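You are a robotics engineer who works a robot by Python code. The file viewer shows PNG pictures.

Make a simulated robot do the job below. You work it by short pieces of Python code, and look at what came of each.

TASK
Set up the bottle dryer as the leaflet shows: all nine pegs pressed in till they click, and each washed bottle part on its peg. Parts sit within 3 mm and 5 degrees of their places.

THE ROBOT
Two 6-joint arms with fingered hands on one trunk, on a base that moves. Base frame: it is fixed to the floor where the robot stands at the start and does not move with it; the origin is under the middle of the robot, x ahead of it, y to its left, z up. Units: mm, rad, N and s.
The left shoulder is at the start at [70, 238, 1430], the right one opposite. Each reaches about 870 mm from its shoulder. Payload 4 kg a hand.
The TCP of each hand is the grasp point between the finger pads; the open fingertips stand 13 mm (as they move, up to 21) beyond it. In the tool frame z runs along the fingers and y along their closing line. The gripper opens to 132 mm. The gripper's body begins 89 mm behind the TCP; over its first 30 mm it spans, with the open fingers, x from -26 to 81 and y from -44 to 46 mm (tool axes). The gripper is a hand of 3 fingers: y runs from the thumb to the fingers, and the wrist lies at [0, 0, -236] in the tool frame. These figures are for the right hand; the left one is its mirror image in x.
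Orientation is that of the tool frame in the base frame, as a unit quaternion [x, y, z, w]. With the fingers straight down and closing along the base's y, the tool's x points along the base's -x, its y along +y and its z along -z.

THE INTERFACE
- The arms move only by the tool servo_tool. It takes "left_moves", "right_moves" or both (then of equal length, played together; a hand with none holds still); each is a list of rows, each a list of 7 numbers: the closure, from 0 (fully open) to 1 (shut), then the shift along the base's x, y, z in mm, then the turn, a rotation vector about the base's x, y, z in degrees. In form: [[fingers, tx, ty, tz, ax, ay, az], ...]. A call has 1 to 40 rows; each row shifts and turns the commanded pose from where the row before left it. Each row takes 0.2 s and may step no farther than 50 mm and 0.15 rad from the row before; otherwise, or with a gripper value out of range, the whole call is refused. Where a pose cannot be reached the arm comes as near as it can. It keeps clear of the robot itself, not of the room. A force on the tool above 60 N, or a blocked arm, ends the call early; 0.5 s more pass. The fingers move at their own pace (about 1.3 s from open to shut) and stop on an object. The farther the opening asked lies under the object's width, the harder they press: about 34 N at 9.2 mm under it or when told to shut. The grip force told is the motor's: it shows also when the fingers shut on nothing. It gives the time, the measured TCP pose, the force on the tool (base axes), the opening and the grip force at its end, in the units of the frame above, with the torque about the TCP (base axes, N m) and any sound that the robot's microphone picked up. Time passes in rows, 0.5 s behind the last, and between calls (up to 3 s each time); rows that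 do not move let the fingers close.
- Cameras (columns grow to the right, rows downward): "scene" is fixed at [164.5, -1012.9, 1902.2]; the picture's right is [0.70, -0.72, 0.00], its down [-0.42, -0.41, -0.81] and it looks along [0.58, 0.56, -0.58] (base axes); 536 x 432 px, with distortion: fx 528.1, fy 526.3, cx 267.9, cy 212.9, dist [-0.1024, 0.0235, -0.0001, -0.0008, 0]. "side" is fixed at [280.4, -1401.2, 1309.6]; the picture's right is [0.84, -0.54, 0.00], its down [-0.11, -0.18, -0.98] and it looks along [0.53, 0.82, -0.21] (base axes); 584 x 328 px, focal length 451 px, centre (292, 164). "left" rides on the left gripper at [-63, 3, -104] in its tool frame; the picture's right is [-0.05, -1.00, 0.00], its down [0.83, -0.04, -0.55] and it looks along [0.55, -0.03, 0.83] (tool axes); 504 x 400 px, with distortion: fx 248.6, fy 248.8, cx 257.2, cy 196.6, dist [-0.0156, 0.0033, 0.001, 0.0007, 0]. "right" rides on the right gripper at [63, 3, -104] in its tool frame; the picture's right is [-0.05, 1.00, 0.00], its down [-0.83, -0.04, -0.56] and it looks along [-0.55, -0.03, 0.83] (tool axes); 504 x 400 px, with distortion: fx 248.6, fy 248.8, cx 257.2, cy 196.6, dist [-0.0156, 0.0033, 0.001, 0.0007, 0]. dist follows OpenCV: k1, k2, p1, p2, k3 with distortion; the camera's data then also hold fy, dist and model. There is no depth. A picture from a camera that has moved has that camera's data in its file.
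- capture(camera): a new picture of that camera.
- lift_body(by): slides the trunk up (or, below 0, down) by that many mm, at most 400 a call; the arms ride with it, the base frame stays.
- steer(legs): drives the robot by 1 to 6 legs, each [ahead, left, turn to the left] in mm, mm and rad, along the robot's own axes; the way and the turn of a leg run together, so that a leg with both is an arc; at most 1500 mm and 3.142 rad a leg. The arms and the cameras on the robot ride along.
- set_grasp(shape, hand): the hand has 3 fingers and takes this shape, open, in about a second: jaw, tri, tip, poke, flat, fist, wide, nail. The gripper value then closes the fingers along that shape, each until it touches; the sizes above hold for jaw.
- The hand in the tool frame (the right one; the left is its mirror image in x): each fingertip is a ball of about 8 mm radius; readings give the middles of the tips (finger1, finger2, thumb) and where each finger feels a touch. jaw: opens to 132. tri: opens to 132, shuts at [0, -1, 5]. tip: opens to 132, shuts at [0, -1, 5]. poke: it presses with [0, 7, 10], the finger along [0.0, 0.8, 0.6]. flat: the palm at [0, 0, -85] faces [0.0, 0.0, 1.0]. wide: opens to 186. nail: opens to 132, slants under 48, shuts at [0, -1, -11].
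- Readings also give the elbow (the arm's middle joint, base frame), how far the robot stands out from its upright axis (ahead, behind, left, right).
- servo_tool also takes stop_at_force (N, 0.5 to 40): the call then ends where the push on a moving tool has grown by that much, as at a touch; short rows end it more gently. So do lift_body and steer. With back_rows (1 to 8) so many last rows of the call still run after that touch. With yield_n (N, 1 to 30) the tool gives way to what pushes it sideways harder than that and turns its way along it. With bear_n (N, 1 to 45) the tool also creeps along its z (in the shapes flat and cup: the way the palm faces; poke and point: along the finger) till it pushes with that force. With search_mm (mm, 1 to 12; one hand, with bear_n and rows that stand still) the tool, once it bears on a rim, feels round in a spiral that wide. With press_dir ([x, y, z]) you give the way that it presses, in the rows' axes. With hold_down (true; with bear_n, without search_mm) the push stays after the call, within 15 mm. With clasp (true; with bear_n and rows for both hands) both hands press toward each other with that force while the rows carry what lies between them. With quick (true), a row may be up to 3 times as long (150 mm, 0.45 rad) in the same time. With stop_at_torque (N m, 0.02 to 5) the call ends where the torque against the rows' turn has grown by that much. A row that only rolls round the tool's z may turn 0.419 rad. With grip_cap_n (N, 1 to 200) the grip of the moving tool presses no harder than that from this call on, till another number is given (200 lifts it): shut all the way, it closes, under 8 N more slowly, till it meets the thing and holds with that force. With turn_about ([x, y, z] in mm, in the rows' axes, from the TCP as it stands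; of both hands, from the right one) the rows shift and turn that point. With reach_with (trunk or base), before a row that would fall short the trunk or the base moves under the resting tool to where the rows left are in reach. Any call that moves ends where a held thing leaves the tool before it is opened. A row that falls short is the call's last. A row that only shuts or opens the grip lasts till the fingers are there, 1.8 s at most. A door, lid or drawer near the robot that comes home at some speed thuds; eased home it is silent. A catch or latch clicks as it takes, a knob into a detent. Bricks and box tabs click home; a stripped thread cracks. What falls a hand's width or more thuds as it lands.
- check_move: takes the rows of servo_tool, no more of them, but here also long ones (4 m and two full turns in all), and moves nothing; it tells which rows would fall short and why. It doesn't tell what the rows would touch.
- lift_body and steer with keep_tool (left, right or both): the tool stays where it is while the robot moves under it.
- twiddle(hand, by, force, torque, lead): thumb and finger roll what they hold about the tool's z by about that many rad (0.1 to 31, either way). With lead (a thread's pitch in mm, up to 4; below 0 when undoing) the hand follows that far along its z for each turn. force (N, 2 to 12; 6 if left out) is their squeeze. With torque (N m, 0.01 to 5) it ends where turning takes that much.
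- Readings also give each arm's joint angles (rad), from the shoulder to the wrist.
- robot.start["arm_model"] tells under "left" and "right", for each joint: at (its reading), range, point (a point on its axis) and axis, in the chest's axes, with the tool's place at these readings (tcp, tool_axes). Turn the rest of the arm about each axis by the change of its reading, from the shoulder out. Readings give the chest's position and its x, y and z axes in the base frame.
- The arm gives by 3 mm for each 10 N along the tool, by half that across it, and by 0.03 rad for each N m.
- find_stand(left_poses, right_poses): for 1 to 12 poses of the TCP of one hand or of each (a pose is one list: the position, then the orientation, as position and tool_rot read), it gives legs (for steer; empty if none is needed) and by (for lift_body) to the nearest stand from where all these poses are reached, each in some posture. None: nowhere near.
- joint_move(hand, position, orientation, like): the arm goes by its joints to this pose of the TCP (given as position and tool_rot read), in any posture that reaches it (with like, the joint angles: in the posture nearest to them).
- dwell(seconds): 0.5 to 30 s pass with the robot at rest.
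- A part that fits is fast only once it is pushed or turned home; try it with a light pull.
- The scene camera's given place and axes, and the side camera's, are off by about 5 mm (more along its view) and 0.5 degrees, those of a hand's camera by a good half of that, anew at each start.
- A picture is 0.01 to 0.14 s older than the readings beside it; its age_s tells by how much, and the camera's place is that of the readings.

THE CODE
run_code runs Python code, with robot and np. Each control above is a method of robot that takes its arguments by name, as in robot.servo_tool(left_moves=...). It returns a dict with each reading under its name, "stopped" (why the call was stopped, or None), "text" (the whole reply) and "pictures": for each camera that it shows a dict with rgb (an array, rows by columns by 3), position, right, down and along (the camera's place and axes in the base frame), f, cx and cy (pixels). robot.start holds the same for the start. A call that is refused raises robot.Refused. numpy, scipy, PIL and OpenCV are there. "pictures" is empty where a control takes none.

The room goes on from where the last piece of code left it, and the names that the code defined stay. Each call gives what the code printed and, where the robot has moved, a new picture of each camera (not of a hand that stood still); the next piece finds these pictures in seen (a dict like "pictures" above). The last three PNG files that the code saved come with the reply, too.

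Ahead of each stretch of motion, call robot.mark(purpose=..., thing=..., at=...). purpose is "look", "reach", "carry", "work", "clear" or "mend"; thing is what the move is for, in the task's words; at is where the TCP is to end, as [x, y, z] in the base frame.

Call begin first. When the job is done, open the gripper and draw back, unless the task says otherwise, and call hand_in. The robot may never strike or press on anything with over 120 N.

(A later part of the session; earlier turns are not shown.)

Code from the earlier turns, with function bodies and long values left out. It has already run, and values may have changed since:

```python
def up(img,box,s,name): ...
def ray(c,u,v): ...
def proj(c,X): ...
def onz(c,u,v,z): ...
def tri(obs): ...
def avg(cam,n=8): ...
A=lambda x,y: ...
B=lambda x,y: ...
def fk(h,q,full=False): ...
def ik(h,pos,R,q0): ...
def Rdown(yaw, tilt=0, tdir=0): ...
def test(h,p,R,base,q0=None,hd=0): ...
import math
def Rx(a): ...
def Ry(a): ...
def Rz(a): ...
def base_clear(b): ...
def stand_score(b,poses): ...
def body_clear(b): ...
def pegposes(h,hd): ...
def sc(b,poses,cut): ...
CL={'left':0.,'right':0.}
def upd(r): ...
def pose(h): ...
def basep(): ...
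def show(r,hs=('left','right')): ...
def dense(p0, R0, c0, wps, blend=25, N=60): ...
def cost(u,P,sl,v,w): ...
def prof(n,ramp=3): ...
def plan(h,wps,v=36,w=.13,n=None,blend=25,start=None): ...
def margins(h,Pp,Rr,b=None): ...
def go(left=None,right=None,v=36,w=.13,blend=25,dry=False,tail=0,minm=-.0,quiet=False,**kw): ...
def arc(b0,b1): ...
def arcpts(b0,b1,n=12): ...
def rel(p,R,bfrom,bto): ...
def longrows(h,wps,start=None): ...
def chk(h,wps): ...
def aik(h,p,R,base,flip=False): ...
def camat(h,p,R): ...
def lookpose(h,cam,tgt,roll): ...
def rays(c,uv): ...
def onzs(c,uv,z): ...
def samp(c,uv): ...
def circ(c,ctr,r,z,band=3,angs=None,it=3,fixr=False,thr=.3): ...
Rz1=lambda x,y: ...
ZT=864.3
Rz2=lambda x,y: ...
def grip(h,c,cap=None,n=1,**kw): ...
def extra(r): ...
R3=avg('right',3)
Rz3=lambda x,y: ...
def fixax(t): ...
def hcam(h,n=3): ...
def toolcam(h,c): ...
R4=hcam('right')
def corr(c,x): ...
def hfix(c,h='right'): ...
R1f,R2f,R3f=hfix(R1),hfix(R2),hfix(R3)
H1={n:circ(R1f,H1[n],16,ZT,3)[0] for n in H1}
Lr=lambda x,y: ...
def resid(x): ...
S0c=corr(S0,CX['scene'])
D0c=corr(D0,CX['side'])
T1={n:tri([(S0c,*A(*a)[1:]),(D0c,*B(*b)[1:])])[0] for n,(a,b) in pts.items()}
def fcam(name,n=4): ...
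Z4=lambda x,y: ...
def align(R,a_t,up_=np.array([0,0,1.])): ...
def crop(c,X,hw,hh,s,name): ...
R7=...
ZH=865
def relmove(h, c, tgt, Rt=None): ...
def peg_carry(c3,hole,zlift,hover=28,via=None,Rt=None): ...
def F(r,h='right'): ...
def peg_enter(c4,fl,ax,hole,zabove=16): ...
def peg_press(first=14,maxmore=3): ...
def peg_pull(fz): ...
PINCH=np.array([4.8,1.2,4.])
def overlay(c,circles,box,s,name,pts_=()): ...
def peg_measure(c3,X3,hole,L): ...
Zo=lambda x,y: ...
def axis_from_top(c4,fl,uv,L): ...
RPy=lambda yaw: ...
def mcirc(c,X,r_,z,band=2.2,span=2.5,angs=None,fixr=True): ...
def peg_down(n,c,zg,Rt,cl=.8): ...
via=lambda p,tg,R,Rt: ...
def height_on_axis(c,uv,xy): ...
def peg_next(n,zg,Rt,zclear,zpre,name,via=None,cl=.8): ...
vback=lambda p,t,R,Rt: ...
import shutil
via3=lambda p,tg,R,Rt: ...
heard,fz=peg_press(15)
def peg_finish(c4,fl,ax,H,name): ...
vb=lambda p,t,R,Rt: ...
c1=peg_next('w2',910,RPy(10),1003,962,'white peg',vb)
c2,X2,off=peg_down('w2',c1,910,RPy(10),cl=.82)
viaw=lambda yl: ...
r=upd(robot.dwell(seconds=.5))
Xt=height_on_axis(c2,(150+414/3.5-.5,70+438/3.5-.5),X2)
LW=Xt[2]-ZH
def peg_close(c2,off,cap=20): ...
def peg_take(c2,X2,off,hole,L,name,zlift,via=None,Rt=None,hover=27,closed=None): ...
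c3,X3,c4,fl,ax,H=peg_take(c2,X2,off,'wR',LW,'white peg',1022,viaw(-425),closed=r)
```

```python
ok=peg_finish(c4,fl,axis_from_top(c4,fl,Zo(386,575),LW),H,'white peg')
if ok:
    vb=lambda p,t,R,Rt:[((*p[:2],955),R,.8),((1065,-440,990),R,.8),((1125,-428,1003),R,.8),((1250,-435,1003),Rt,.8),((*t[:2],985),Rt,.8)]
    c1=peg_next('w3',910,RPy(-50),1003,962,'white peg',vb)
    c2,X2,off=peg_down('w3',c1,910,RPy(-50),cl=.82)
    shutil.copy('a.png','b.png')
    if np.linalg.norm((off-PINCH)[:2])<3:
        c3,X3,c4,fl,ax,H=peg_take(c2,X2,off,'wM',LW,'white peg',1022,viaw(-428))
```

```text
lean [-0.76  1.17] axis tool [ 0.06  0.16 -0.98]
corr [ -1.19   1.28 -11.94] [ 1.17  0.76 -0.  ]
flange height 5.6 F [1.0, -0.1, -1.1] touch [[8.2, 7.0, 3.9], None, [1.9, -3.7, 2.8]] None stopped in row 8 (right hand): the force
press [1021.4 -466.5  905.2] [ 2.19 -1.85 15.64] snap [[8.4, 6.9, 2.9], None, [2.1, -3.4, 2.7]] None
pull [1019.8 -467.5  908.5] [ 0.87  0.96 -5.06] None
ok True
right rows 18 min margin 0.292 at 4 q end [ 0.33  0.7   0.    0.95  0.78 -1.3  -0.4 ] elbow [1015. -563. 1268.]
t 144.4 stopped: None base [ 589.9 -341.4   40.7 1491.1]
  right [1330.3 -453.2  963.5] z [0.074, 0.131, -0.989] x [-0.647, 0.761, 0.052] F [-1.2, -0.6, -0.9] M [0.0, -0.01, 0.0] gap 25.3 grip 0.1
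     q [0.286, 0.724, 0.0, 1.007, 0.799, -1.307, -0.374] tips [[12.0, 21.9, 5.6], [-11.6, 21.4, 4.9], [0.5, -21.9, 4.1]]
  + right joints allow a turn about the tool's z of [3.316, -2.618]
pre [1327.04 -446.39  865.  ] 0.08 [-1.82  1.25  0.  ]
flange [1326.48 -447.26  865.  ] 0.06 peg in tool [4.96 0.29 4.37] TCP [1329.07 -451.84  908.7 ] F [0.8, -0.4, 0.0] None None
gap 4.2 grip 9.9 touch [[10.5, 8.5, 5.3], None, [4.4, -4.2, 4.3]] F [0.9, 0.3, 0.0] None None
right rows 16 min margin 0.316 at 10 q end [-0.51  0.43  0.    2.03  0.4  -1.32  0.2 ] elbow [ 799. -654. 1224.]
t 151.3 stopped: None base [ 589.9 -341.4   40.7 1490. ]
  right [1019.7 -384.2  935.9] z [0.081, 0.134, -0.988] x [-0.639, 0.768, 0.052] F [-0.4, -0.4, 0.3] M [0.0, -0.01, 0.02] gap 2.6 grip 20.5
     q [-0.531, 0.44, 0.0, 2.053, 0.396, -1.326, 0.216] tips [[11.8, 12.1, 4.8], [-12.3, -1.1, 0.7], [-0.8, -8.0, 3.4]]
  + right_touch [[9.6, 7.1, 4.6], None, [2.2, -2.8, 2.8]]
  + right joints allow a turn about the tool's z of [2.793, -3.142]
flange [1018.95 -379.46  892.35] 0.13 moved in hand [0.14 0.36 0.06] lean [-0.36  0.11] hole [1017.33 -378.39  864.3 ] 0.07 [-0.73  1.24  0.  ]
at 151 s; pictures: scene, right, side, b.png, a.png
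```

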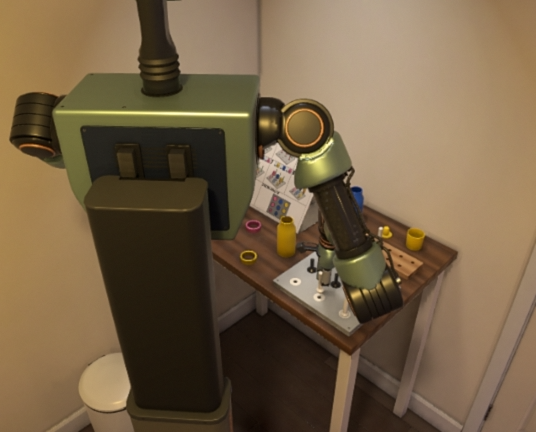

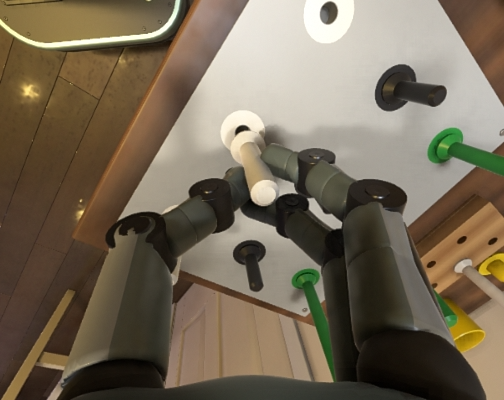

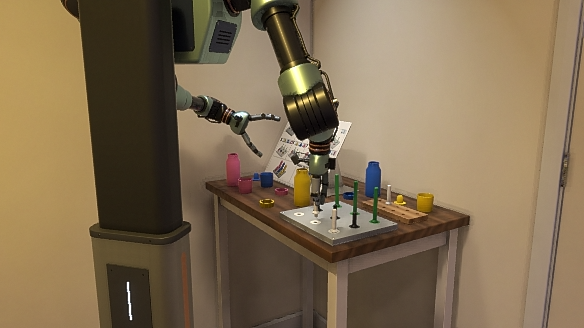

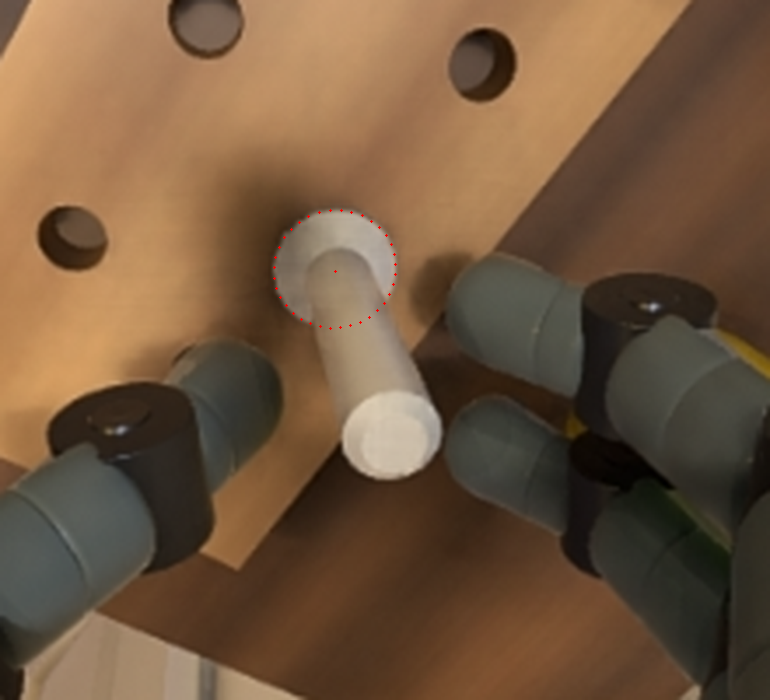

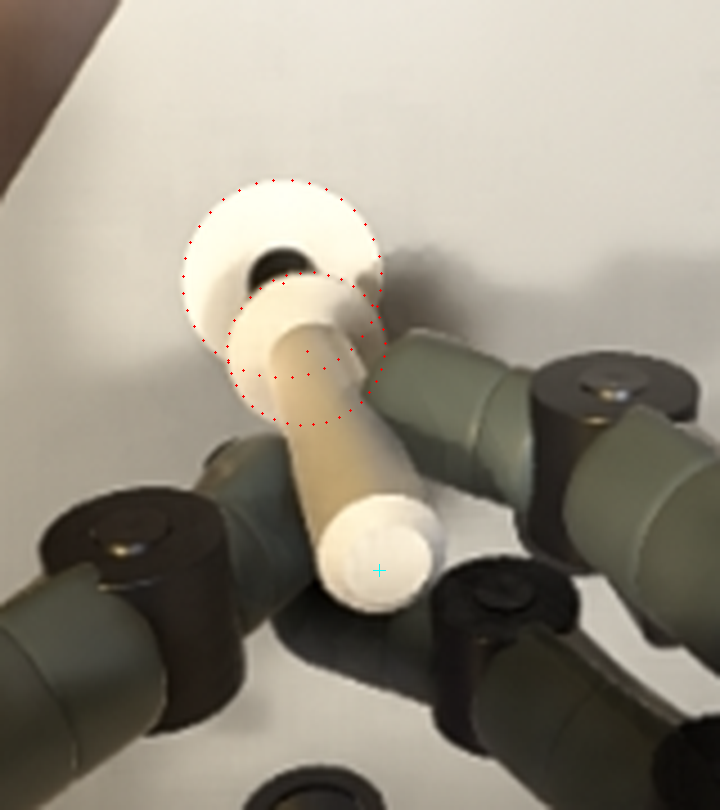

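```python
ok=peg_finish(c4,fl,axis_from_top(c4,fl,Zo(387,563),LW),H,'white peg')
if ok:
    vb=lambda p,t,R,Rt:[((*p[:2],960),R,.8),((1070,-372,995),R,.8),((1125,-365,1003),R,.8),((1255,t[1],1003),Rt,.8),((*t[:2],985),Rt,.8)]
    c1=peg_next('w1',911,RPy(-55),1003,962,'white peg',vb)
    c2,X2,off=peg_down('w1',c1,911,RPy(-55),cl=.82)
    shutil.copy('a.png','b.png')
    if np.linalg.norm((off-PINCH)[:2])<3:
        c3,X3,c4,fl,ax,H=peg_take(c2,X2,off,'wL',LW,'white peg',1022,viaw(-340),Rt=RPy(-30))
```

```text
lean [-0.3   1.04] axis tool [ 0.07  0.16 -0.99]
corr [ -1.39   0.29 -12.15] [ 1.04  0.3  -0.  ]
flange height 5.6 F [0.3, -0.6, -1.1] touch [[10.3, 6.8, 5.1], None, [2.7, -4.1, 3.5]] None stopped in row 8 (right hand): the force
press [1018.5 -382.4  905.7] [ 0.95 -2.09 15.16] snap [[9.9, 7.4, 3.9], None, [2.0, -2.3, 2.5]] None
pull [1018.8 -384.6  906.9] [ 1.4   0.47 -4.36] None
ok True
right rows 14 min margin 0.400 at 3 q end [ 0.46  0.54  0.    0.92  0.57 -1.33 -0.23] elbow [1019. -503. 1256.]
t 162.3 stopped: None base [ 589.9 -341.4   40.7 1490.1]
  right [1329.  -369.6  961.9] z [0.082, 0.128, -0.988] x [-0.581, 0.812, 0.057] F [0.2, -0.2, -0.1] M [0.04, -0.04, 0.0] gap 28.7 grip 0.1
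     q [0.412, 0.559, 0.0, 0.99, 0.593, -1.349, -0.213] tips [[12.3, 22.2, 5.1], [-12.1, 20.2, 4.5], [0.4, -22.6, 4.1]]
  + right joints allow a turn about the tool's z of [3.142, -2.793]
pre [1327.7  -362.37  865.  ] 0.08 [-2.36  0.24  0.  ]
flange [1328.78 -362.48  865.  ] 0.07 peg in tool [ 3.57 -0.05  4.25] TCP [1330.49 -365.93  912.49] F [-0.5, -1.0, 0.1] None None
gap 5.5 grip 11.4 touch [[8.4, 7.5, 4.1], None, [2.8, -3.9, 2.5]] F [0.3, 0.0, -0.4] None None
right rows 16 min margin 0.291 at 16 q end [-0.27  0.13  0.    1.93  0.22 -1.53 -0.29] elbow [ 784. -544. 1176.]
t 170.5 stopped: None base [ 589.9 -341.4   40.7 1490.4]
  right [1022.9 -292.4  940. ] z [0.03, 0.149, -0.988] x [-0.865, 0.5, 0.049] F [-0.4, -0.2, 0.4] M [0.02, -0.03, 0.0] gap 3.5 grip 19.8
     q [-0.288, 0.124, 0.0, 1.948, 0.206, -1.527, -0.283] tips [[12.9, 11.3, 5.8], [-11.9, -2.2, 0.8], [0.2, -8.9, 3.3]]
  + right_touch [[8.9, 6.2, 4.0], None, [1.4, -4.9, 4.8]]
  + right joints allow a turn about the tool's z of [3.142, -2.618]
flange [1020.14 -289.28  891.05] 0.15 moved in hand [0.48 1.04 0.18] lean [-0.74 -0.9 ] hole [1019.76 -288.41  864.3 ] 0.11 [0.49 1.6  0.  ]
at 170 s; pictures: scene, right, side, b.png, a.png
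```

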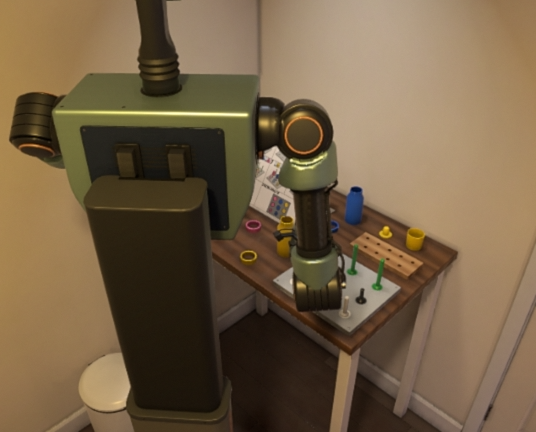

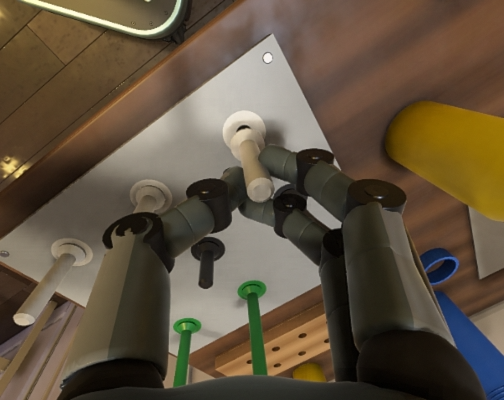

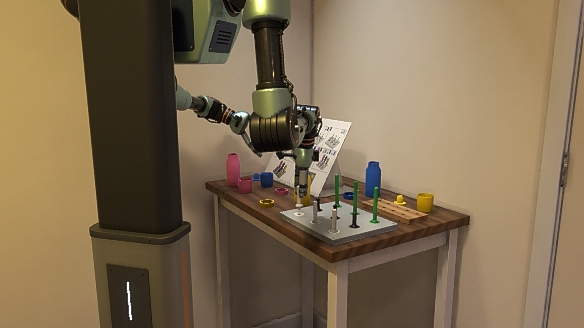

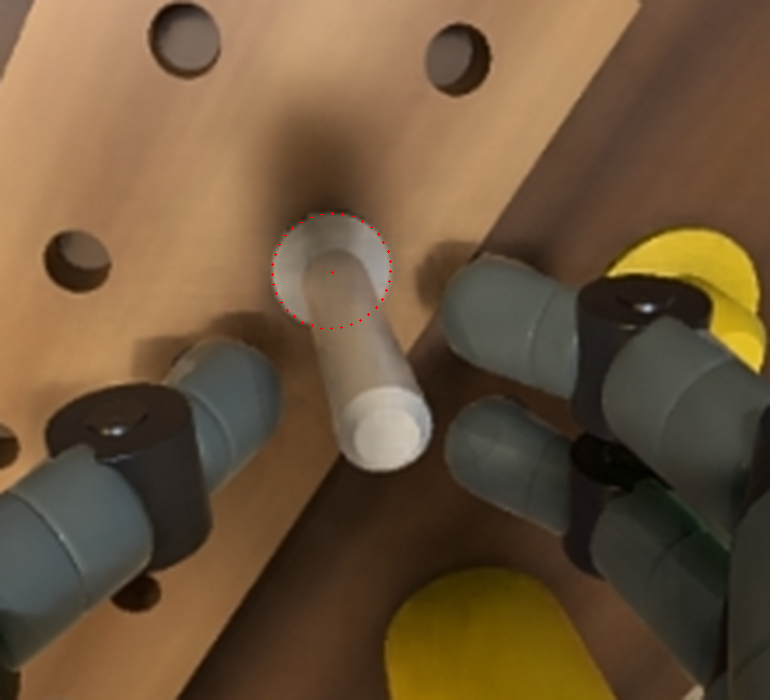

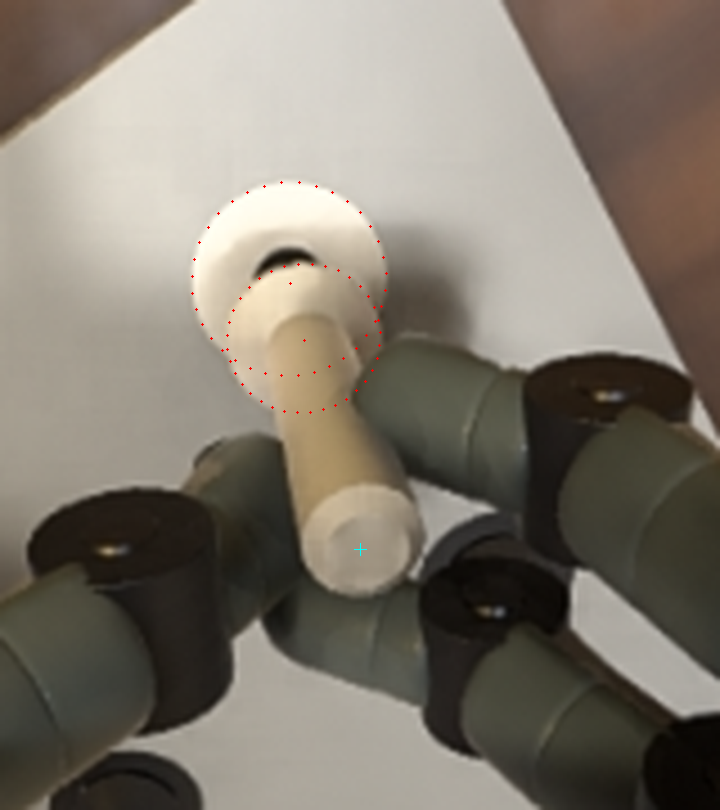

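```python
ok=peg_finish(c4,fl,axis_from_top(c4,fl,Zo(368,549),LW),H,'white peg')
up(R4['rgb'],(360,25,460,125),8,'a.png')
up(R3['rgb'],(390,35,504,140),7,'b.png')
print('table corner',tri([(S0c,*A(848,1030)[1:]),(D0c,*B(637,692)[1:])]))
```

```text
lean [-0.39 -0.31] axis tool [ 0.05  0.14 -0.99]
corr [ -0.04   1.13 -10.74] [-0.31  0.39  0.  ]
flange height 4.2 F [0.8, -0.6, -0.8] touch [[8.7, 5.7, 3.6], None, [1.3, -4.0, 3.5]] None stopped in row 8 (right hand): the force
press [1022.8 -290.4  909.7] [ 0.04 -1.67 15.23] snap [[9.4, 7.5, 4.1], None, [0.7, -3.8, 2.7]] None
pull [1022.3 -292.1  913.5] [ 0.27  0.93 -3.86] None
ok True
table corner (array([ 952.46, -544.18,  841.16]), [1.8302608881566065, 1.83026088815654])
at 176 s; pictures: scene, right, side, a.png, b.png
```

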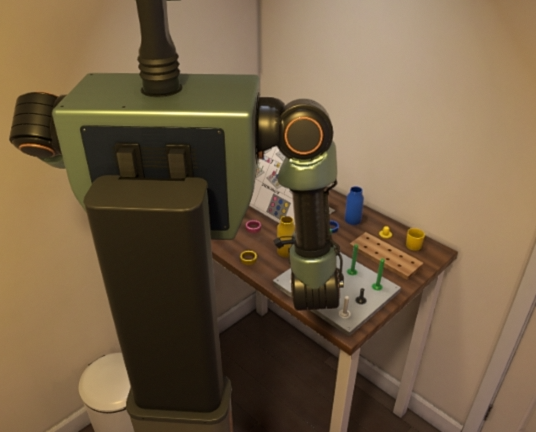

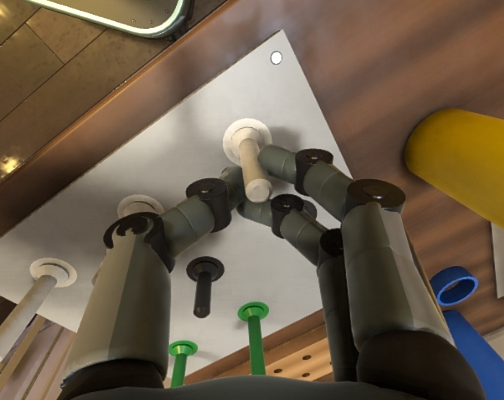

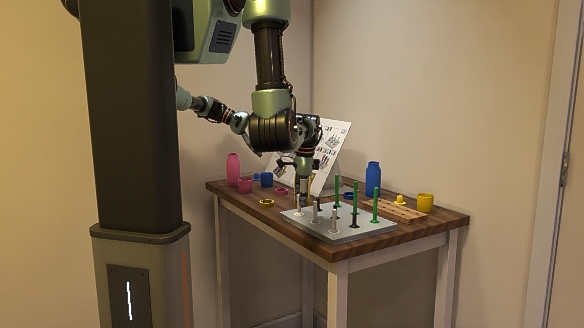

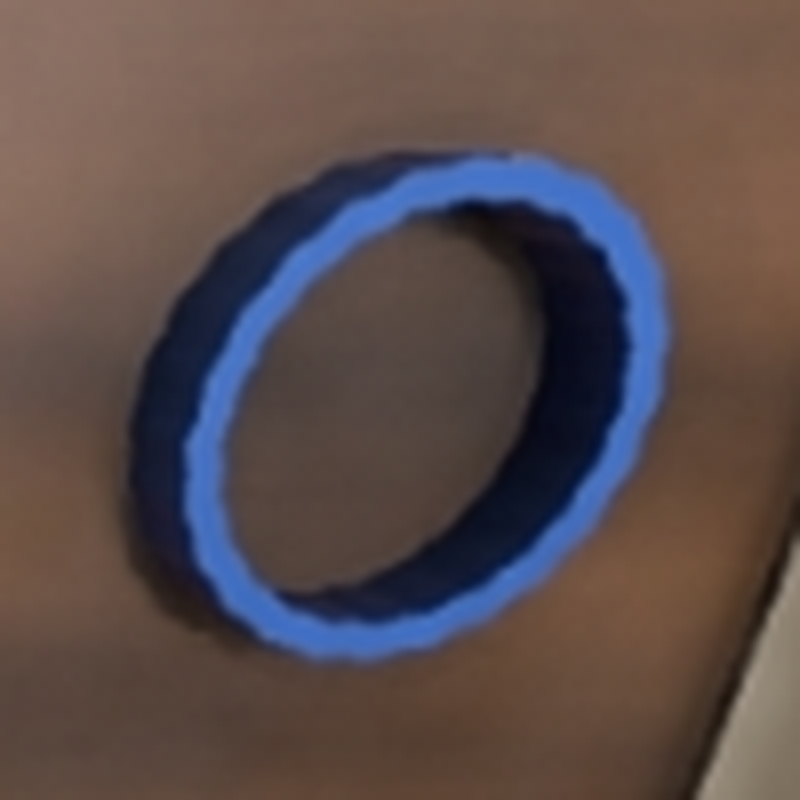

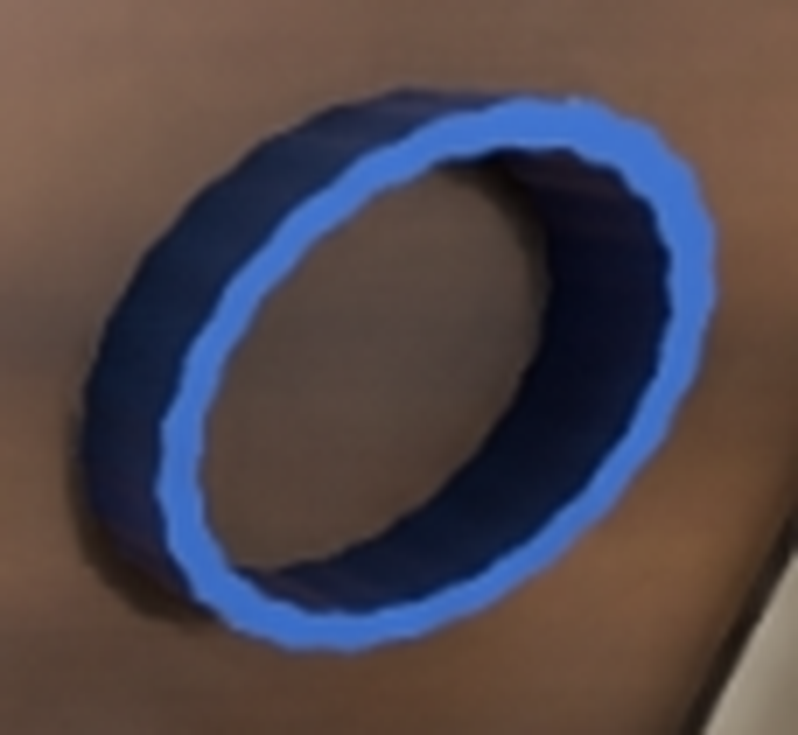

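```python
for z in (856,858,860,862):
    o=[]
    for c,uv in ((R4,(360+425/8,25+405/8)),(R3f,(390+437/7,35+375/7))):
        X=onz(c,*uv,z); a=circ(c,X,23,z,1.8); b_=circ(c,a[0],19,z,1.5); o.append((a[0][:2].round(1).tolist(),round(a[1],1),round(b_[1],1)))
    print(z,o)
a=circ(R4,onz(R4,360+425/8,25+405/8,859),23,859,1.8)
for z in (843,845,847): print(z,onz(R4,360+128/8-.5,25+460/8-.5,z)-a[0],np.linalg.norm((onz(R4,360+128/8-.5,25+460/8-.5,z)-a[0])[:2]))
def side_profile(c,X,r0,zs,ref):
    # silhouette half-widths of an upright round thing at heights zs
    out=[]; d=np.array(X[:2])-c['position'][:2]; d/=np.linalg.norm(d); n=np.array([-d[1],d[0]])
    for z in zs:
        t=np.linspace(-r0,r0,161); P=np.c_[X[0]+t*n[0],X[1]+t*n[1],np.full(161,z)]
        col=samp(c,proj(c,P)); ch=col/col.sum(1,keepdims=True); m=np.linalg.norm(ch-ch[80],axis=1)<ref
        i=80; j=80
        while i>0 and m[i-1]: i-=1
        while j<160 and m[j+1]: j+=1
        out.append((z,round((t[j]-t[i]),1),round((t[j]+t[i])/2,1)))
    return out
print(side_profile(D0c,T1['botB top'],40,range(850,975,8),.12))
print(side_profile(D0c,T1['botP top'],40,range(866,975,8),.08))
print(side_profile(D0c,T1['capB top'],40,range(848,900,6),.12))
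overlay(R7,[((*T1['botB top'][:2],845),24),((*T1['botB top'][:2],969),17)],(390,100,504,260),6,'a.png')
overlay(R4,[((*T1['botB top'][:2],845),24),((*T1['botB top'][:2],969),17)],(320,120,480,280),5,'b.png')
up(c4['rgb'],(0,0,504,400),1,'c.png')
overlay(R2f,[((*T1['teatY top'][:2],846),18),((*T1['teatY top'][:2],876),5)],(215,150,275,210),10,'c.png')
```

```text
856 [([1306.1, -188.2], np.float64(23.3), np.float64(21.3)), ([1305.7, -185.3], np.float64(23.4), np.float64(21.5))]
858 [([1306.1, -189.6], np.float64(23.0), np.float64(21.2)), ([1305.3, -186.7], np.float64(23.2), np.float64(21.3))]
860 [([1305.6, -190.6], np.float64(22.8), np.float64(21.0)), ([1304.9, -188.2], np.float64(22.9), np.float64(21.1))]
862 [([1305.2, -191.6], np.float64(22.7), np.float64(20.8)), ([1304.5, -189.6], np.float64(22.7), np.float64(20.9))]
843 [  7.06 -22.97 -16.  ] 24.02624070390668
845 [  6.7  -23.83 -14.  ] 24.753095766513127
847 [  6.35 -24.69 -12.  ] 25.493301236122385
[(850, np.float64(36.0), np.float64(11.5)), (858, np.float64(36.0), np.float64(10.5)), (866, np.float64(43.5), np.float64(5.2)), (874, np.float64(44.0), np.float64(5.0)), (882, np.float64(44.0), np.float64(5.0)), (890, np.float64(43.5), np.float64(5.2)), (898, np.float64(44.0), np.float64(4.5)), (906, np.float64(44.0), np.float64(4.5)), (914, np.float64(44.0), np.float64(4.5)), (922, np.float64(44.0), np.float64(4.5)), (930, np.float64(44.5), np.float64(4.2)), (938, np.float64(46.0), np.float64(3.5)), (946, np.float64(43.0), np.float64(2.0)), (954, np.float64(36.0), np.float64(2.0)), (962, np.float64(33.0), np.float64(1.5)), (970, np.float64(35.0), np.float64(1.5))]
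[(866, np.float64(70.0), np.float64(-5.0)), (874, np.float64(67.5), np.float64(-6.2)), (882, np.float64(53.5), np.float64(0.8)), (890, np.float64(53.5), np.float64(0.8)), (898, np.float64(54.0), np.float64(1.0)), (906, np.float64(55.0), np.float64(1.0)), (914, np.float64(54.5), np.float64(0.8)), (922, np.float64(55.0), np.float64(0.5)), (930, np.float64(55.5), np.float64(0.8)), (938, np.float64(56.0), np.float64(0.5)), (946, np.float64(52.0), np.float64(1.0)), (954, np.float64(44.0), np.float64(0.5)), (962, np.float64(40.5), np.float64(-0.2)), (970, np.float64(28.0), np.float64(-1.5))]
[(848, np.float64(38.5), np.float64(0.2)), (854, np.float64(40.5), np.float64(0.2)), (860, np.float64(42.0), np.float64(0.0)), (866, np.float64(43.0), np.float64(0.0)), (872, np.float64(45.5), np.float64(1.2)), (878, np.float64(61.0), np.float64(9.5)), (884, np.float64(44.5), np.float64(0.8)), (890, np.float64(50.0), np.float64(1.5)), (896, np.float64(45.0), np.float64(0.0))]
at 176 s; pictures: a.png, b.png, c.png
```

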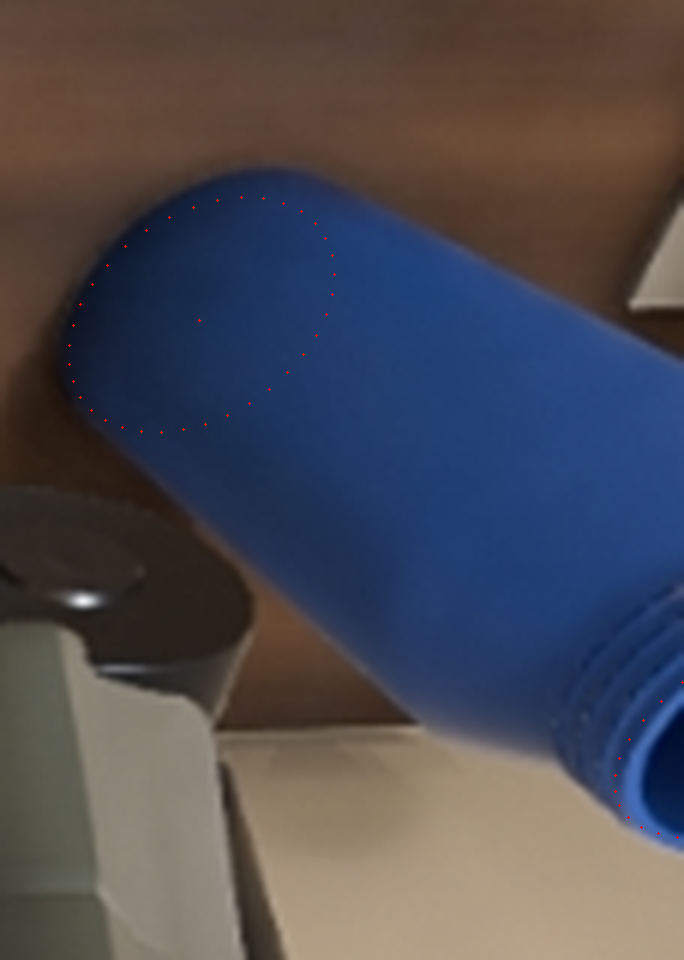

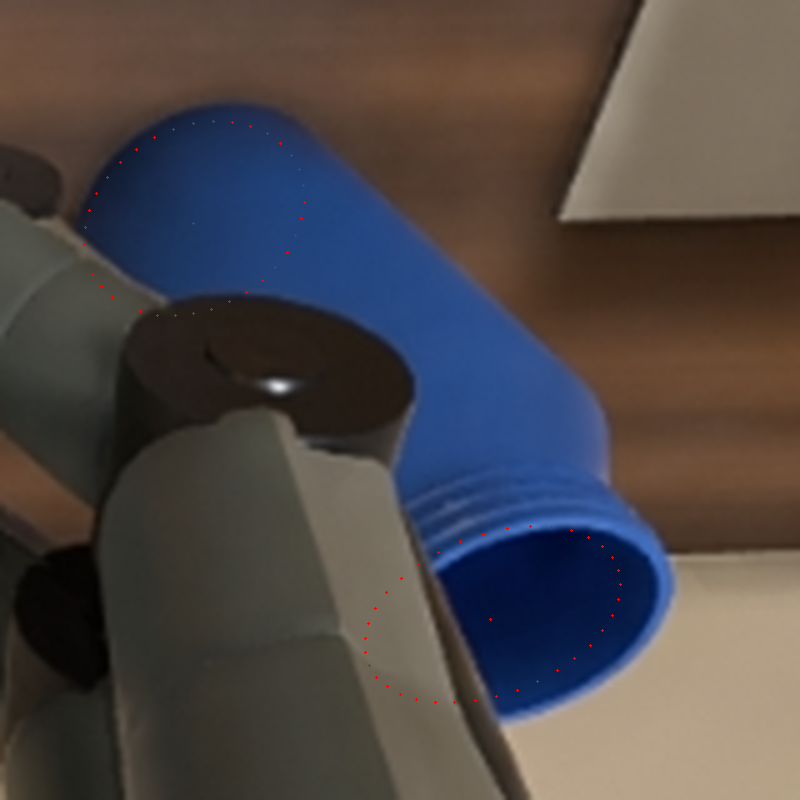

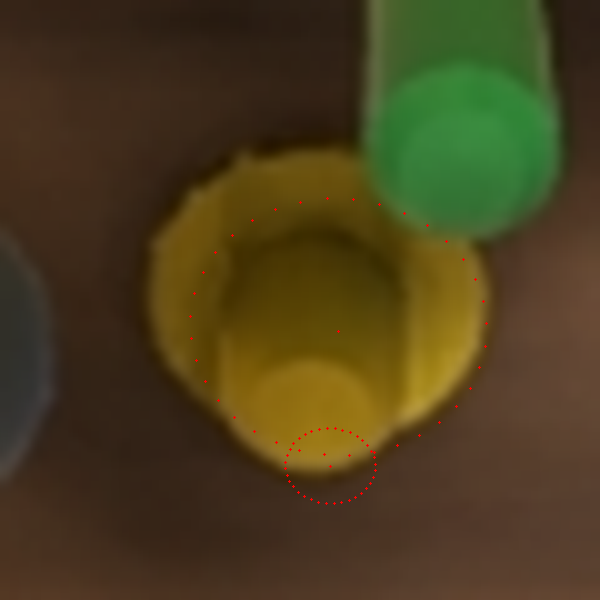

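```python
ZTAB=846
HS={'wR':(1016.5,-468.3),'wM':(1017.8,-378.8),'wL':(1019.5,-289.0),'kR':(1088.6,-469.4),'kM':(1089.6,-380.2),'kL':(1090.8,-290.3),'gR':(1164.3,-471.0),'gM':(1165.7,-381.0),'gL':(1167.2,-290.8)}
IT={'ringY':(1008,-108),'ringP':(1129,-6),'ringB':(1305,-191),'teatY':(1406,-340),'teatB':(1159,245),'capY':(1419,-438),'capB':(1138,120),'capP':(1023,81),'botY':(1117,-165),'botB':(1393,-212),'botP':(1040,218)}
def m3(h,p,R,b):
    q,m,el,d=aik(h,p,R,b); return m
def bestz(h,xy,zs,b3,R=None,ZC=(1490,1460,1430,1400,1370,1340,1310,1280)):
    R=Rdown(b3[2]+(0 if h=='right' else 180)) if R is None else R
    o=[(min(m3(h,(*xy,z),R,(*b3,zc)) for z in zs),zc) for zc in ZC]
    return o
def bz(o,need=.12):
    g=[z for m,z in o if m>=need]; return (round(max(o)[0],2),(min(g),max(g)) if g else None)
res=[]
for hd in range(42,66,3):
  for x in range(570,680,15):
    for y in range(-440,-310,15):
      b3=(x,y,hd)
      if base_clear(b3)<35: continue
      o=[max(bestz('right',IT[n],(860,920),b3))[0] for n in ('ringY','ringP','ringB','teatY')]+[max(bestz('right',HS[n],(879,960),b3,ZC=(1490,1460)))[0] for n in ('wL','wM','wR')]
      res.append((round(min(o),2),b3,np.round(o,2).tolist()))
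res.sort(reverse=True)
for r_ in res[:8]: print(r_)
for b3 in [res[0][1],(590,-341,40.7),(590,-341,52)]:
    print(b3,round(base_clear(b3)),{n:bz(bestz('right',IT[n],(860,920),b3)) for n in ('ringY','ringP','ringB','teatY')},{n:bz(bestz('right',HS[n],(879,960),b3)) for n in ('wL','wM','wR')})
```

```text
(0.09, (600, -440, 63), [0.1, 0.3, 0.36, 0.33, 0.33, 0.37, 0.09])
(0.09, (585, -425, 60), [0.09, 0.28, 0.31, 0.25, 0.32, 0.4, 0.12])
(0.07, (585, -440, 60), [0.07, 0.24, 0.33, 0.19, 0.3, 0.42, 0.22])
(0.06, (615, -440, 63), [0.06, 0.32, 0.38, 0.37, 0.32, 0.35, 0.11])
(0.06, (585, -440, 63), [0.13, 0.28, 0.31, 0.28, 0.34, 0.4, 0.06])
(0.05, (600, -425, 60), [0.05, 0.3, 0.36, 0.31, 0.31, 0.38, 0.13])
(0.05, (585, -410, 57), [0.05, 0.28, 0.3, 0.21, 0.31, 0.41, 0.17])
(0.04, (630, -425, 63), [0.04, 0.29, 0.41, 0.41, 0.33, 0.31, 0.04])
(600, -440, 63) 141 {'ringY': (0.1, None), 'ringP': (0.3, (1310, 1370)), 'ringB': (0.36, (1280, 1400)), 'teatY': (0.33, (1280, 1340))} {'wL': (0.33, (1430, 1490)), 'wM': (0.37, (1430, 1490)), 'wR': (0.09, None)}
(590, -341, 40.7) 58 {'ringY': (-0.18, None), 'ringP': (0.04, None), 'ringB': (0.26, (1280, 1340)), 'teatY': (-0.12, None)} {'wL': (0.17, (1460, 1490)), 'wM': (0.36, (1400, 1490)), 'wR': (0.4, (1460, 1490))}
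(590, -341, 52) 54 {'ringY': (0.02, None), 'ringP': (0.21, (1340, 1430)), 'ringB': (0.33, (1310, 1400)), 'teatY': (0.29, (1280, 1310))} {'wL': (0.35, (1400, 1490)), 'wM': (0.37, (1460, 1490)), 'wR': (-1.02, None)}
at 176 s; pictures: none, as the robot has not moved
```

```python
res=[]
for hd in range(-60,-24,5):
  for x in range(560,700,20):
    for y in range(-480,-300,20):
      b3=(x,y,hd)
      if base_clear(b3)<35: continue
      o=[max(bestz('left',HS[n],(879,975),b3,ZC=(1490,)))[0] for n in ('wL','wM','wR')]
      if min(o)<.05: continue
      o+=[max(bestz('left',IT[n],(860,920),b3))[0] for n in ('ringY','ringP','ringB','teatY','capY')]
      res.append((round(min(o),2),b3,np.round(o,2).tolist()))
res.sort(reverse=True)
for r_ in res[:10]: print(r_)
for b3 in [r_[1] for r_ in res[:4]]:
    print(b3,round(base_clear(b3)),{n:bz(bestz('left',IT[n],(860,920),b3)) for n in ('ringY','ringP','ringB','teatY','capY','botB','botY','capB','capP')},{n:bz(bestz('left',HS[n],(879,975),b3)) for n in ('wL','wM','wR')})
```

```text
(-0.25, (600, -400, -40), [0.35, 0.27, 0.06, -0.23, -0.01, 0.48, 0.13, -0.25])
(-0.39, (580, -360, -45), [0.38, 0.27, 0.14, -0.18, -0.06, 0.44, -0.05, -0.39])
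(-0.4, (600, -480, -30), [0.41, 0.29, 0.07, -0.08, 0.23, 0.43, -0.16, -0.4])
(-0.44, (580, -400, -40), [0.4, 0.28, 0.12, -0.18, 0.07, 0.45, -0.13, -0.44])
(-0.46, (580, -340, -45), [0.39, 0.24, 0.08, -0.04, -0.07, 0.46, -0.09, -0.46])
(-0.49, (580, -380, -40), [0.4, 0.25, 0.06, -0.01, 0.07, 0.49, -0.16, -0.49])
(-0.5, (580, -440, -35), [0.43, 0.28, 0.11, -0.1, 0.18, 0.46, -0.23, -0.5])
(-0.52, (680, -340, -60), [0.07, 0.2, 0.1, -0.35, -0.52, 0.03, 0.44, 0.49])
(-0.52, (660, -340, -60), [0.06, 0.22, 0.18, -0.36, -0.52, 0.09, 0.39, 0.44])
(-0.53, (640, -400, -50), [0.08, 0.26, 0.18, -0.44, -0.53, 0.3, 0.46, 0.34])
(600, -400, -40) 106 {'ringY': (-0.23, None), 'ringP': (-0.01, None), 'ringB': (0.48, (1310, 1460)), 'teatY': (0.13, (1280, 1280)), 'capY': (-0.25, None), 'botB': (0.29, (1280, 1310)), 'botY': (0.27, (1490, 1490)), 'capB': (0.04, None), 'capP': (-0.43, None)} {'wL': (0.35, (1430, 1490)), 'wM': (0.27, (1460, 1490)), 'wR': (0.06, None)}
(580, -360, -45) 73 {'ringY': (-0.18, None), 'ringP': (-0.06, None), 'ringB': (0.44, (1340, 1460)), 'teatY': (-0.05, None), 'capY': (-0.39, None), 'botB': (0.27, (1280, 1280)), 'botY': (0.26, (1490, 1490)), 'capB': (0.07, None), 'capP': (-0.51, None)} {'wL': (0.38, (1430, 1490)), 'wM': (0.27, (1460, 1490)), 'wR': (0.14, (1490, 1490))}
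(600, -480, -30) 86 {'ringY': (-0.08, None), 'ringP': (0.23, (1490, 1490)), 'ringB': (0.43, (1280, 1400)), 'teatY': (-0.16, None), 'capY': (-0.4, None), 'botB': (-0.1, None), 'botY': (0.38, (1460, 1490)), 'capB': (-0.01, None), 'capP': (0.07, None)} {'wL': (0.41, (1460, 1490)), 'wM': (0.29, (1430, 1490)), 'wR': (0.07, None)}
(580, -400, -40) 118 {'ringY': (-0.18, None), 'ringP': (0.07, None), 'ringB': (0.45, (1280, 1430)), 'teatY': (-0.13, None), 'capY': (-0.44, None), 'botB': (0.03, None), 'botY': (0.3, (1490, 1490)), 'capB': (0.05, None), 'capP': (-0.35, None)} {'wL': (0.4, (1430, 1490)), 'wM': (0.28, (1460, 1490)), 'wR': (0.12, None)}
at 176 s; pictures: none, as the robot has not moved
```

```python
SB=(597,-432,61)
for tilt in (0,4,7):
    R=Rdown(20,tilt,180)
    print(tilt,{n:bz(bestz('right',IT[n],(860,920),SB,R)) for n in ('ringY','ringP','ringB','teatY','capY')},{n:bz(bestz('right',HS[n],(879,965),SB,R)) for n in ('wL','wM','wR')})
def body2world(p,R,b):
    Q=Rz(math.radians(b[2])); return Q@np.array(p,float)+[b[0],b[1],b[3]],Q@R
b=basep()
pL,RL=body2world((350,255,-490),Rdown(150),b); print(pL,aik('left',pL,RL,b)[:2])
p,R=pose('right')
a=go(left=[(pL,RL,0)],right=[((*p[:2],965),R,.8),((p[0]-5,p[1]+5,985),Rdown(0),.5)],dry=True)
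rows,Pp,Rr=plan('left',[(pL,RL,0)]); print([(p_.round().tolist(),round(o[1],2)) for p_,o in zip(Pp,margins('left',Pp,Rr))][::2])
print([round(base_clear(x)) for x in arcpts(b,SB,6)],arc(b,SB))
```

```text
0 {'ringY': (0.07, None), 'ringP': (0.27, (1310, 1370)), 'ringB': (0.37, (1280, 1400)), 'teatY': (0.3, (1280, 1310)), 'capY': (0.26, (1280, 1340))} {'wL': (0.3, (1430, 1490)), 'wM': (0.37, (1430, 1490)), 'wR': (0.1, None)}
4 {'ringY': (0.11, None), 'ringP': (0.26, (1310, 1370)), 'ringB': (0.27, (1280, 1370)), 'teatY': (0.18, (1280, 1280)), 'capY': (0.23, (1280, 1280))} {'wL': (0.29, (1430, 1490)), 'wM': (0.4, (1430, 1490)), 'wR': (0.03, None)}
7 {'ringY': (0.14, (1430, 1490)), 'ringP': (0.23, (1310, 1340)), 'ringB': (0.23, (1310, 1340)), 'teatY': (-0.03, None), 'capY': (-0.1, None)} {'wL': (0.29, (1430, 1490)), 'wM': (0.43, (1430, 1490)), 'wR': (-0.04, None)}
[688.69  80.22 999.5 ] (array([-0.19,  0.09,  0.  ,  2.06,  0.09, -1.87, -2.05]), 0.13561914249711005)
left rows 14 min margin 0.076 at 11 q end [-0.19  0.09  0.    2.06  0.09 -1.87 -2.05] elbow [ 447. -114. 1171.]
right rows 14 min margin 0.159 at 14 q end [-0.17 -0.    0.    2.   -0.   -1.83 -0.86] elbow [ 781. -491. 1169.]
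every row is in reach
left fingertips at the last pose, as now bent (base frame): [[688.0, 5.0, 996.0], [712.0, 9.0, 996.0], [672.0, 153.0, 997.0]]
right fingertips at the last pose, as now bent (base frame): [[1005.0, -277.0, 980.0], [1029.0, -291.0, 984.0], [1017.0, -297.0, 981.0]]
[([1104.0, 48.0, 1065.0], 0.17), ([1069.0, 50.0, 1059.0], 0.16), ([1000.0, 56.0, 1048.0], 0.16), ([931.0, 61.0, 1038.0], 0.15), ([862.0, 67.0, 1027.0], 0.15), ([792.0, 72.0, 1016.0], 0.08), ([723.0, 77.0, 1005.0], 0.09), ([689.0, 80.0, 1000.0], 0.14)]
[58, 74, 87, 100, 115, 131, 144] [-66.14185713529234, -63.01303022271983, 0.35365084371654104]
at 176 s; pictures: scene, side
```

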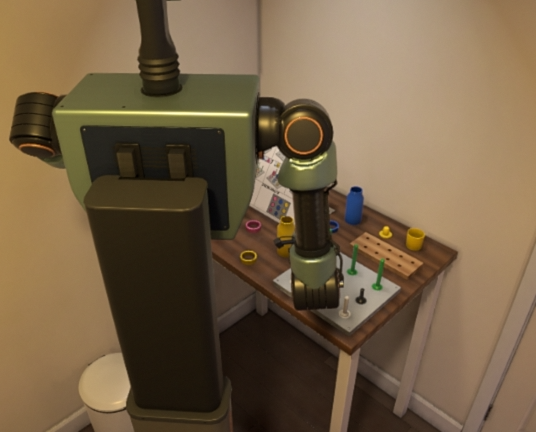

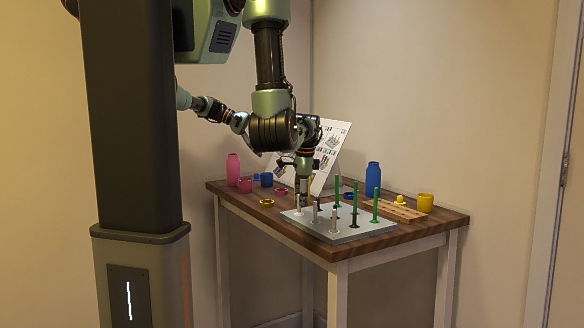

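```python
robot.mark(purpose="clear",thing="white peg",at=[1017,-287,985])
r=grip('right',.8)
p,R=pose('right')
r=go(left=[(pL,RL,0)],right=[((*p[:2],955),R,.8),((p[0]-5,p[1]+5,980),Rdown(0),.5)])
L2c=avg('left',4); L2c['tcp']=pose('left')
robot.mark(purpose="reach",thing="yellow ring",at=[1008,-109,861])
r=upd(robot.steer(legs=[arc(basep(),SB)])); show(r)
c1=hcam('right')
im=np.ascontiguousarray(L2c['rgb'][::-1,::-1]); up(im,(100,0,404,200),4,'a.png')
```

```text
left rows 14 min margin 0.077 at 11 q end [-0.19  0.09  0.    2.06  0.09 -1.87 -2.05] elbow [ 447. -114. 1171.]
right rows 14 min margin 0.159 at 14 q end [-0.17 -0.    0.    1.98 -0.   -1.81 -0.86] elbow [ 780. -491. 1169.]
t 181.6 stopped: None base [ 589.9 -341.4   40.7 1490.2]
  left [ 686.9   80.4 1000.1] z [0.002, -0.004, -1.0] x [0.982, 0.191, 0.002] F [-0.2, 0.1, -0.1] M [0.0, -0.01, -0.03] gap 131.7 grip 0.1
     q [-0.202, 0.11, 0.0, 2.077, 0.117, -1.874, -2.035] tips [[-12.6, 73.6, 5.1], [11.8, 74.0, 5.4], [-0.2, -74.7, 4.1]]
  right [1016.6 -286.7  981. ] z [-0.002, -0.004, -1.0] x [-1.0, 0.002, 0.002] F [0.1, -0.2, 0.5] M [0.03, -0.04, 0.01] gap 65.3 grip 0.1
     q [-0.18, -0.002, 0.0, 1.998, -0.002, -1.82, -0.857] tips [[12.2, 41.0, 6.3], [-12.1, 41.3, 5.1], [0.1, -42.2, 4.3]]
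  + left joints allow a turn about the tool's z of [0.873, -5.061]
  + right joints allow a turn about the tool's z of [3.84, -2.094]
t 183.3 stopped: None base [ 601.8 -430.5   61.1 1490.1]
  left [540.9  -1.4 998.9] z [0.002, -0.006, -1.0] x [0.855, 0.518, -0.002] F [0.4, 0.0, 0.6] M [0.0, -0.03, 0.0] gap 131.7 grip 0.1
     q [-0.201, 0.11, 0.0, 2.077, 0.117, -1.874, -2.035] tips [[-12.6, 73.6, 5.1], [11.8, 74.0, 5.4], [-0.2, -74.7, 4.1]]
  right [ 979.3 -230.9  981.2] z [-0.002, -0.002, -1.0] x [-0.939, -0.344, 0.002] F [-0.5, 0.2, -0.2] M [0.01, 0.0, -0.02] gap 65.4 grip 0.1
     q [-0.178, -0.002, 0.0, 1.997, -0.002, -1.82, -0.857] tips [[12.2, 41.0, 6.3], [-12.1, 41.3, 5.1], [0.1, -42.2, 4.3]]
at 183 s; pictures: scene, right, left, side, a.png
```

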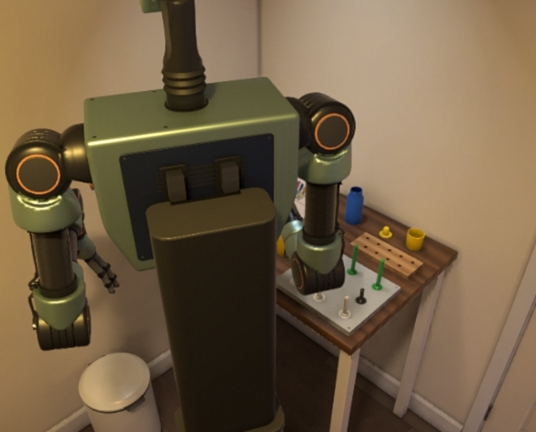

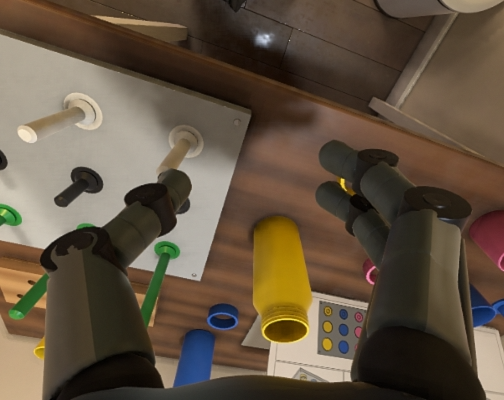

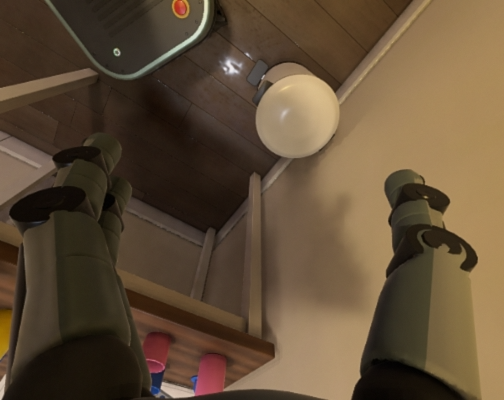

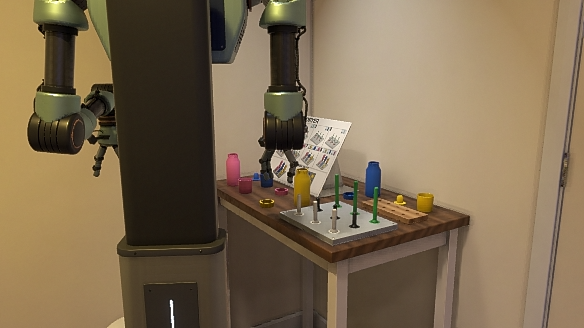

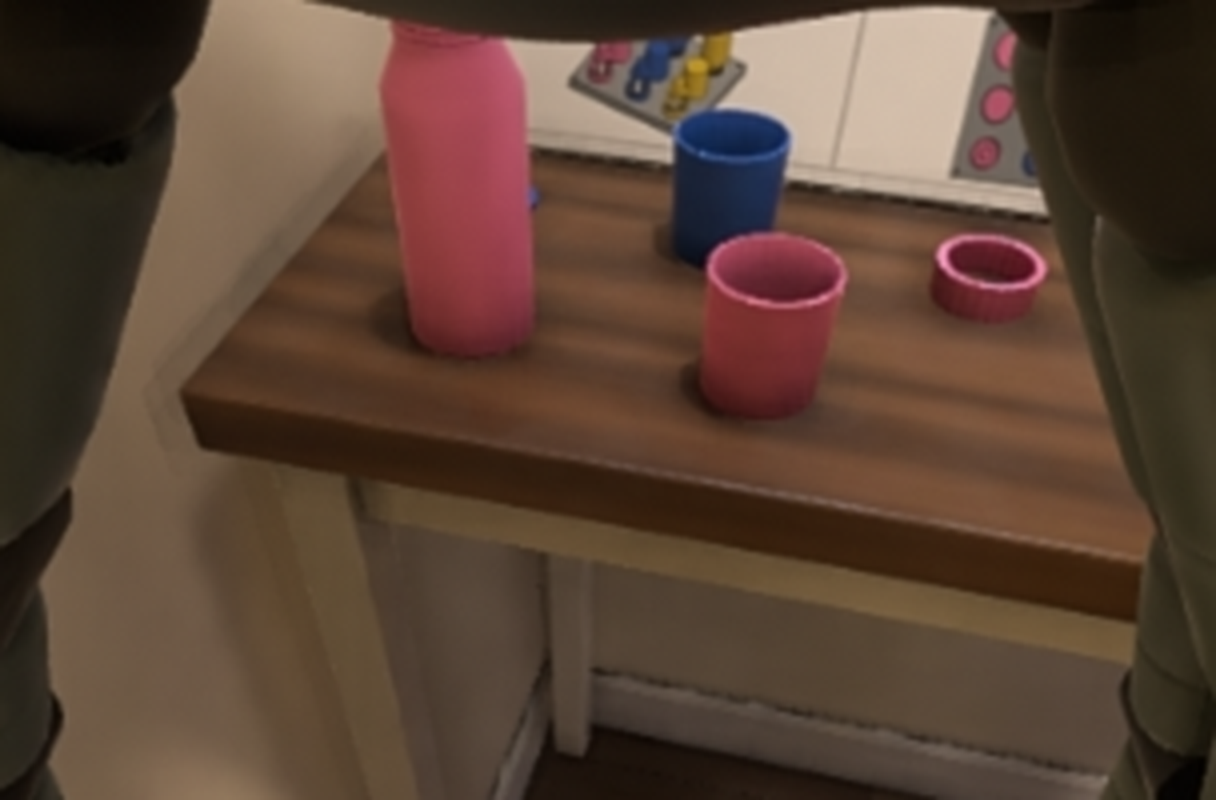

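```python
im=np.ascontiguousarray(c1['rgb'][::-1,::-1]); up(im,(170,0,380,130),6,'a.png')
im=np.ascontiguousarray(c1['rgb'][::-1,::-1]); up(im,(0,50,170,220),5,'b.png')
Dx=fcam('side'); up(Dx['rgb'],(210,140,310,220),11,'c.png')
for y in (-140,-160,-180,-200): print(y,np.array([504,400])-proj(c1,(1450,y,860))[0])
```

```text
-140 [273.37  38.28]
-160 [283.33  39.74]
-180 [293.41  41.22]
-200 [303.62  42.73]
at 183 s; pictures: a.png, b.png, c.png
```

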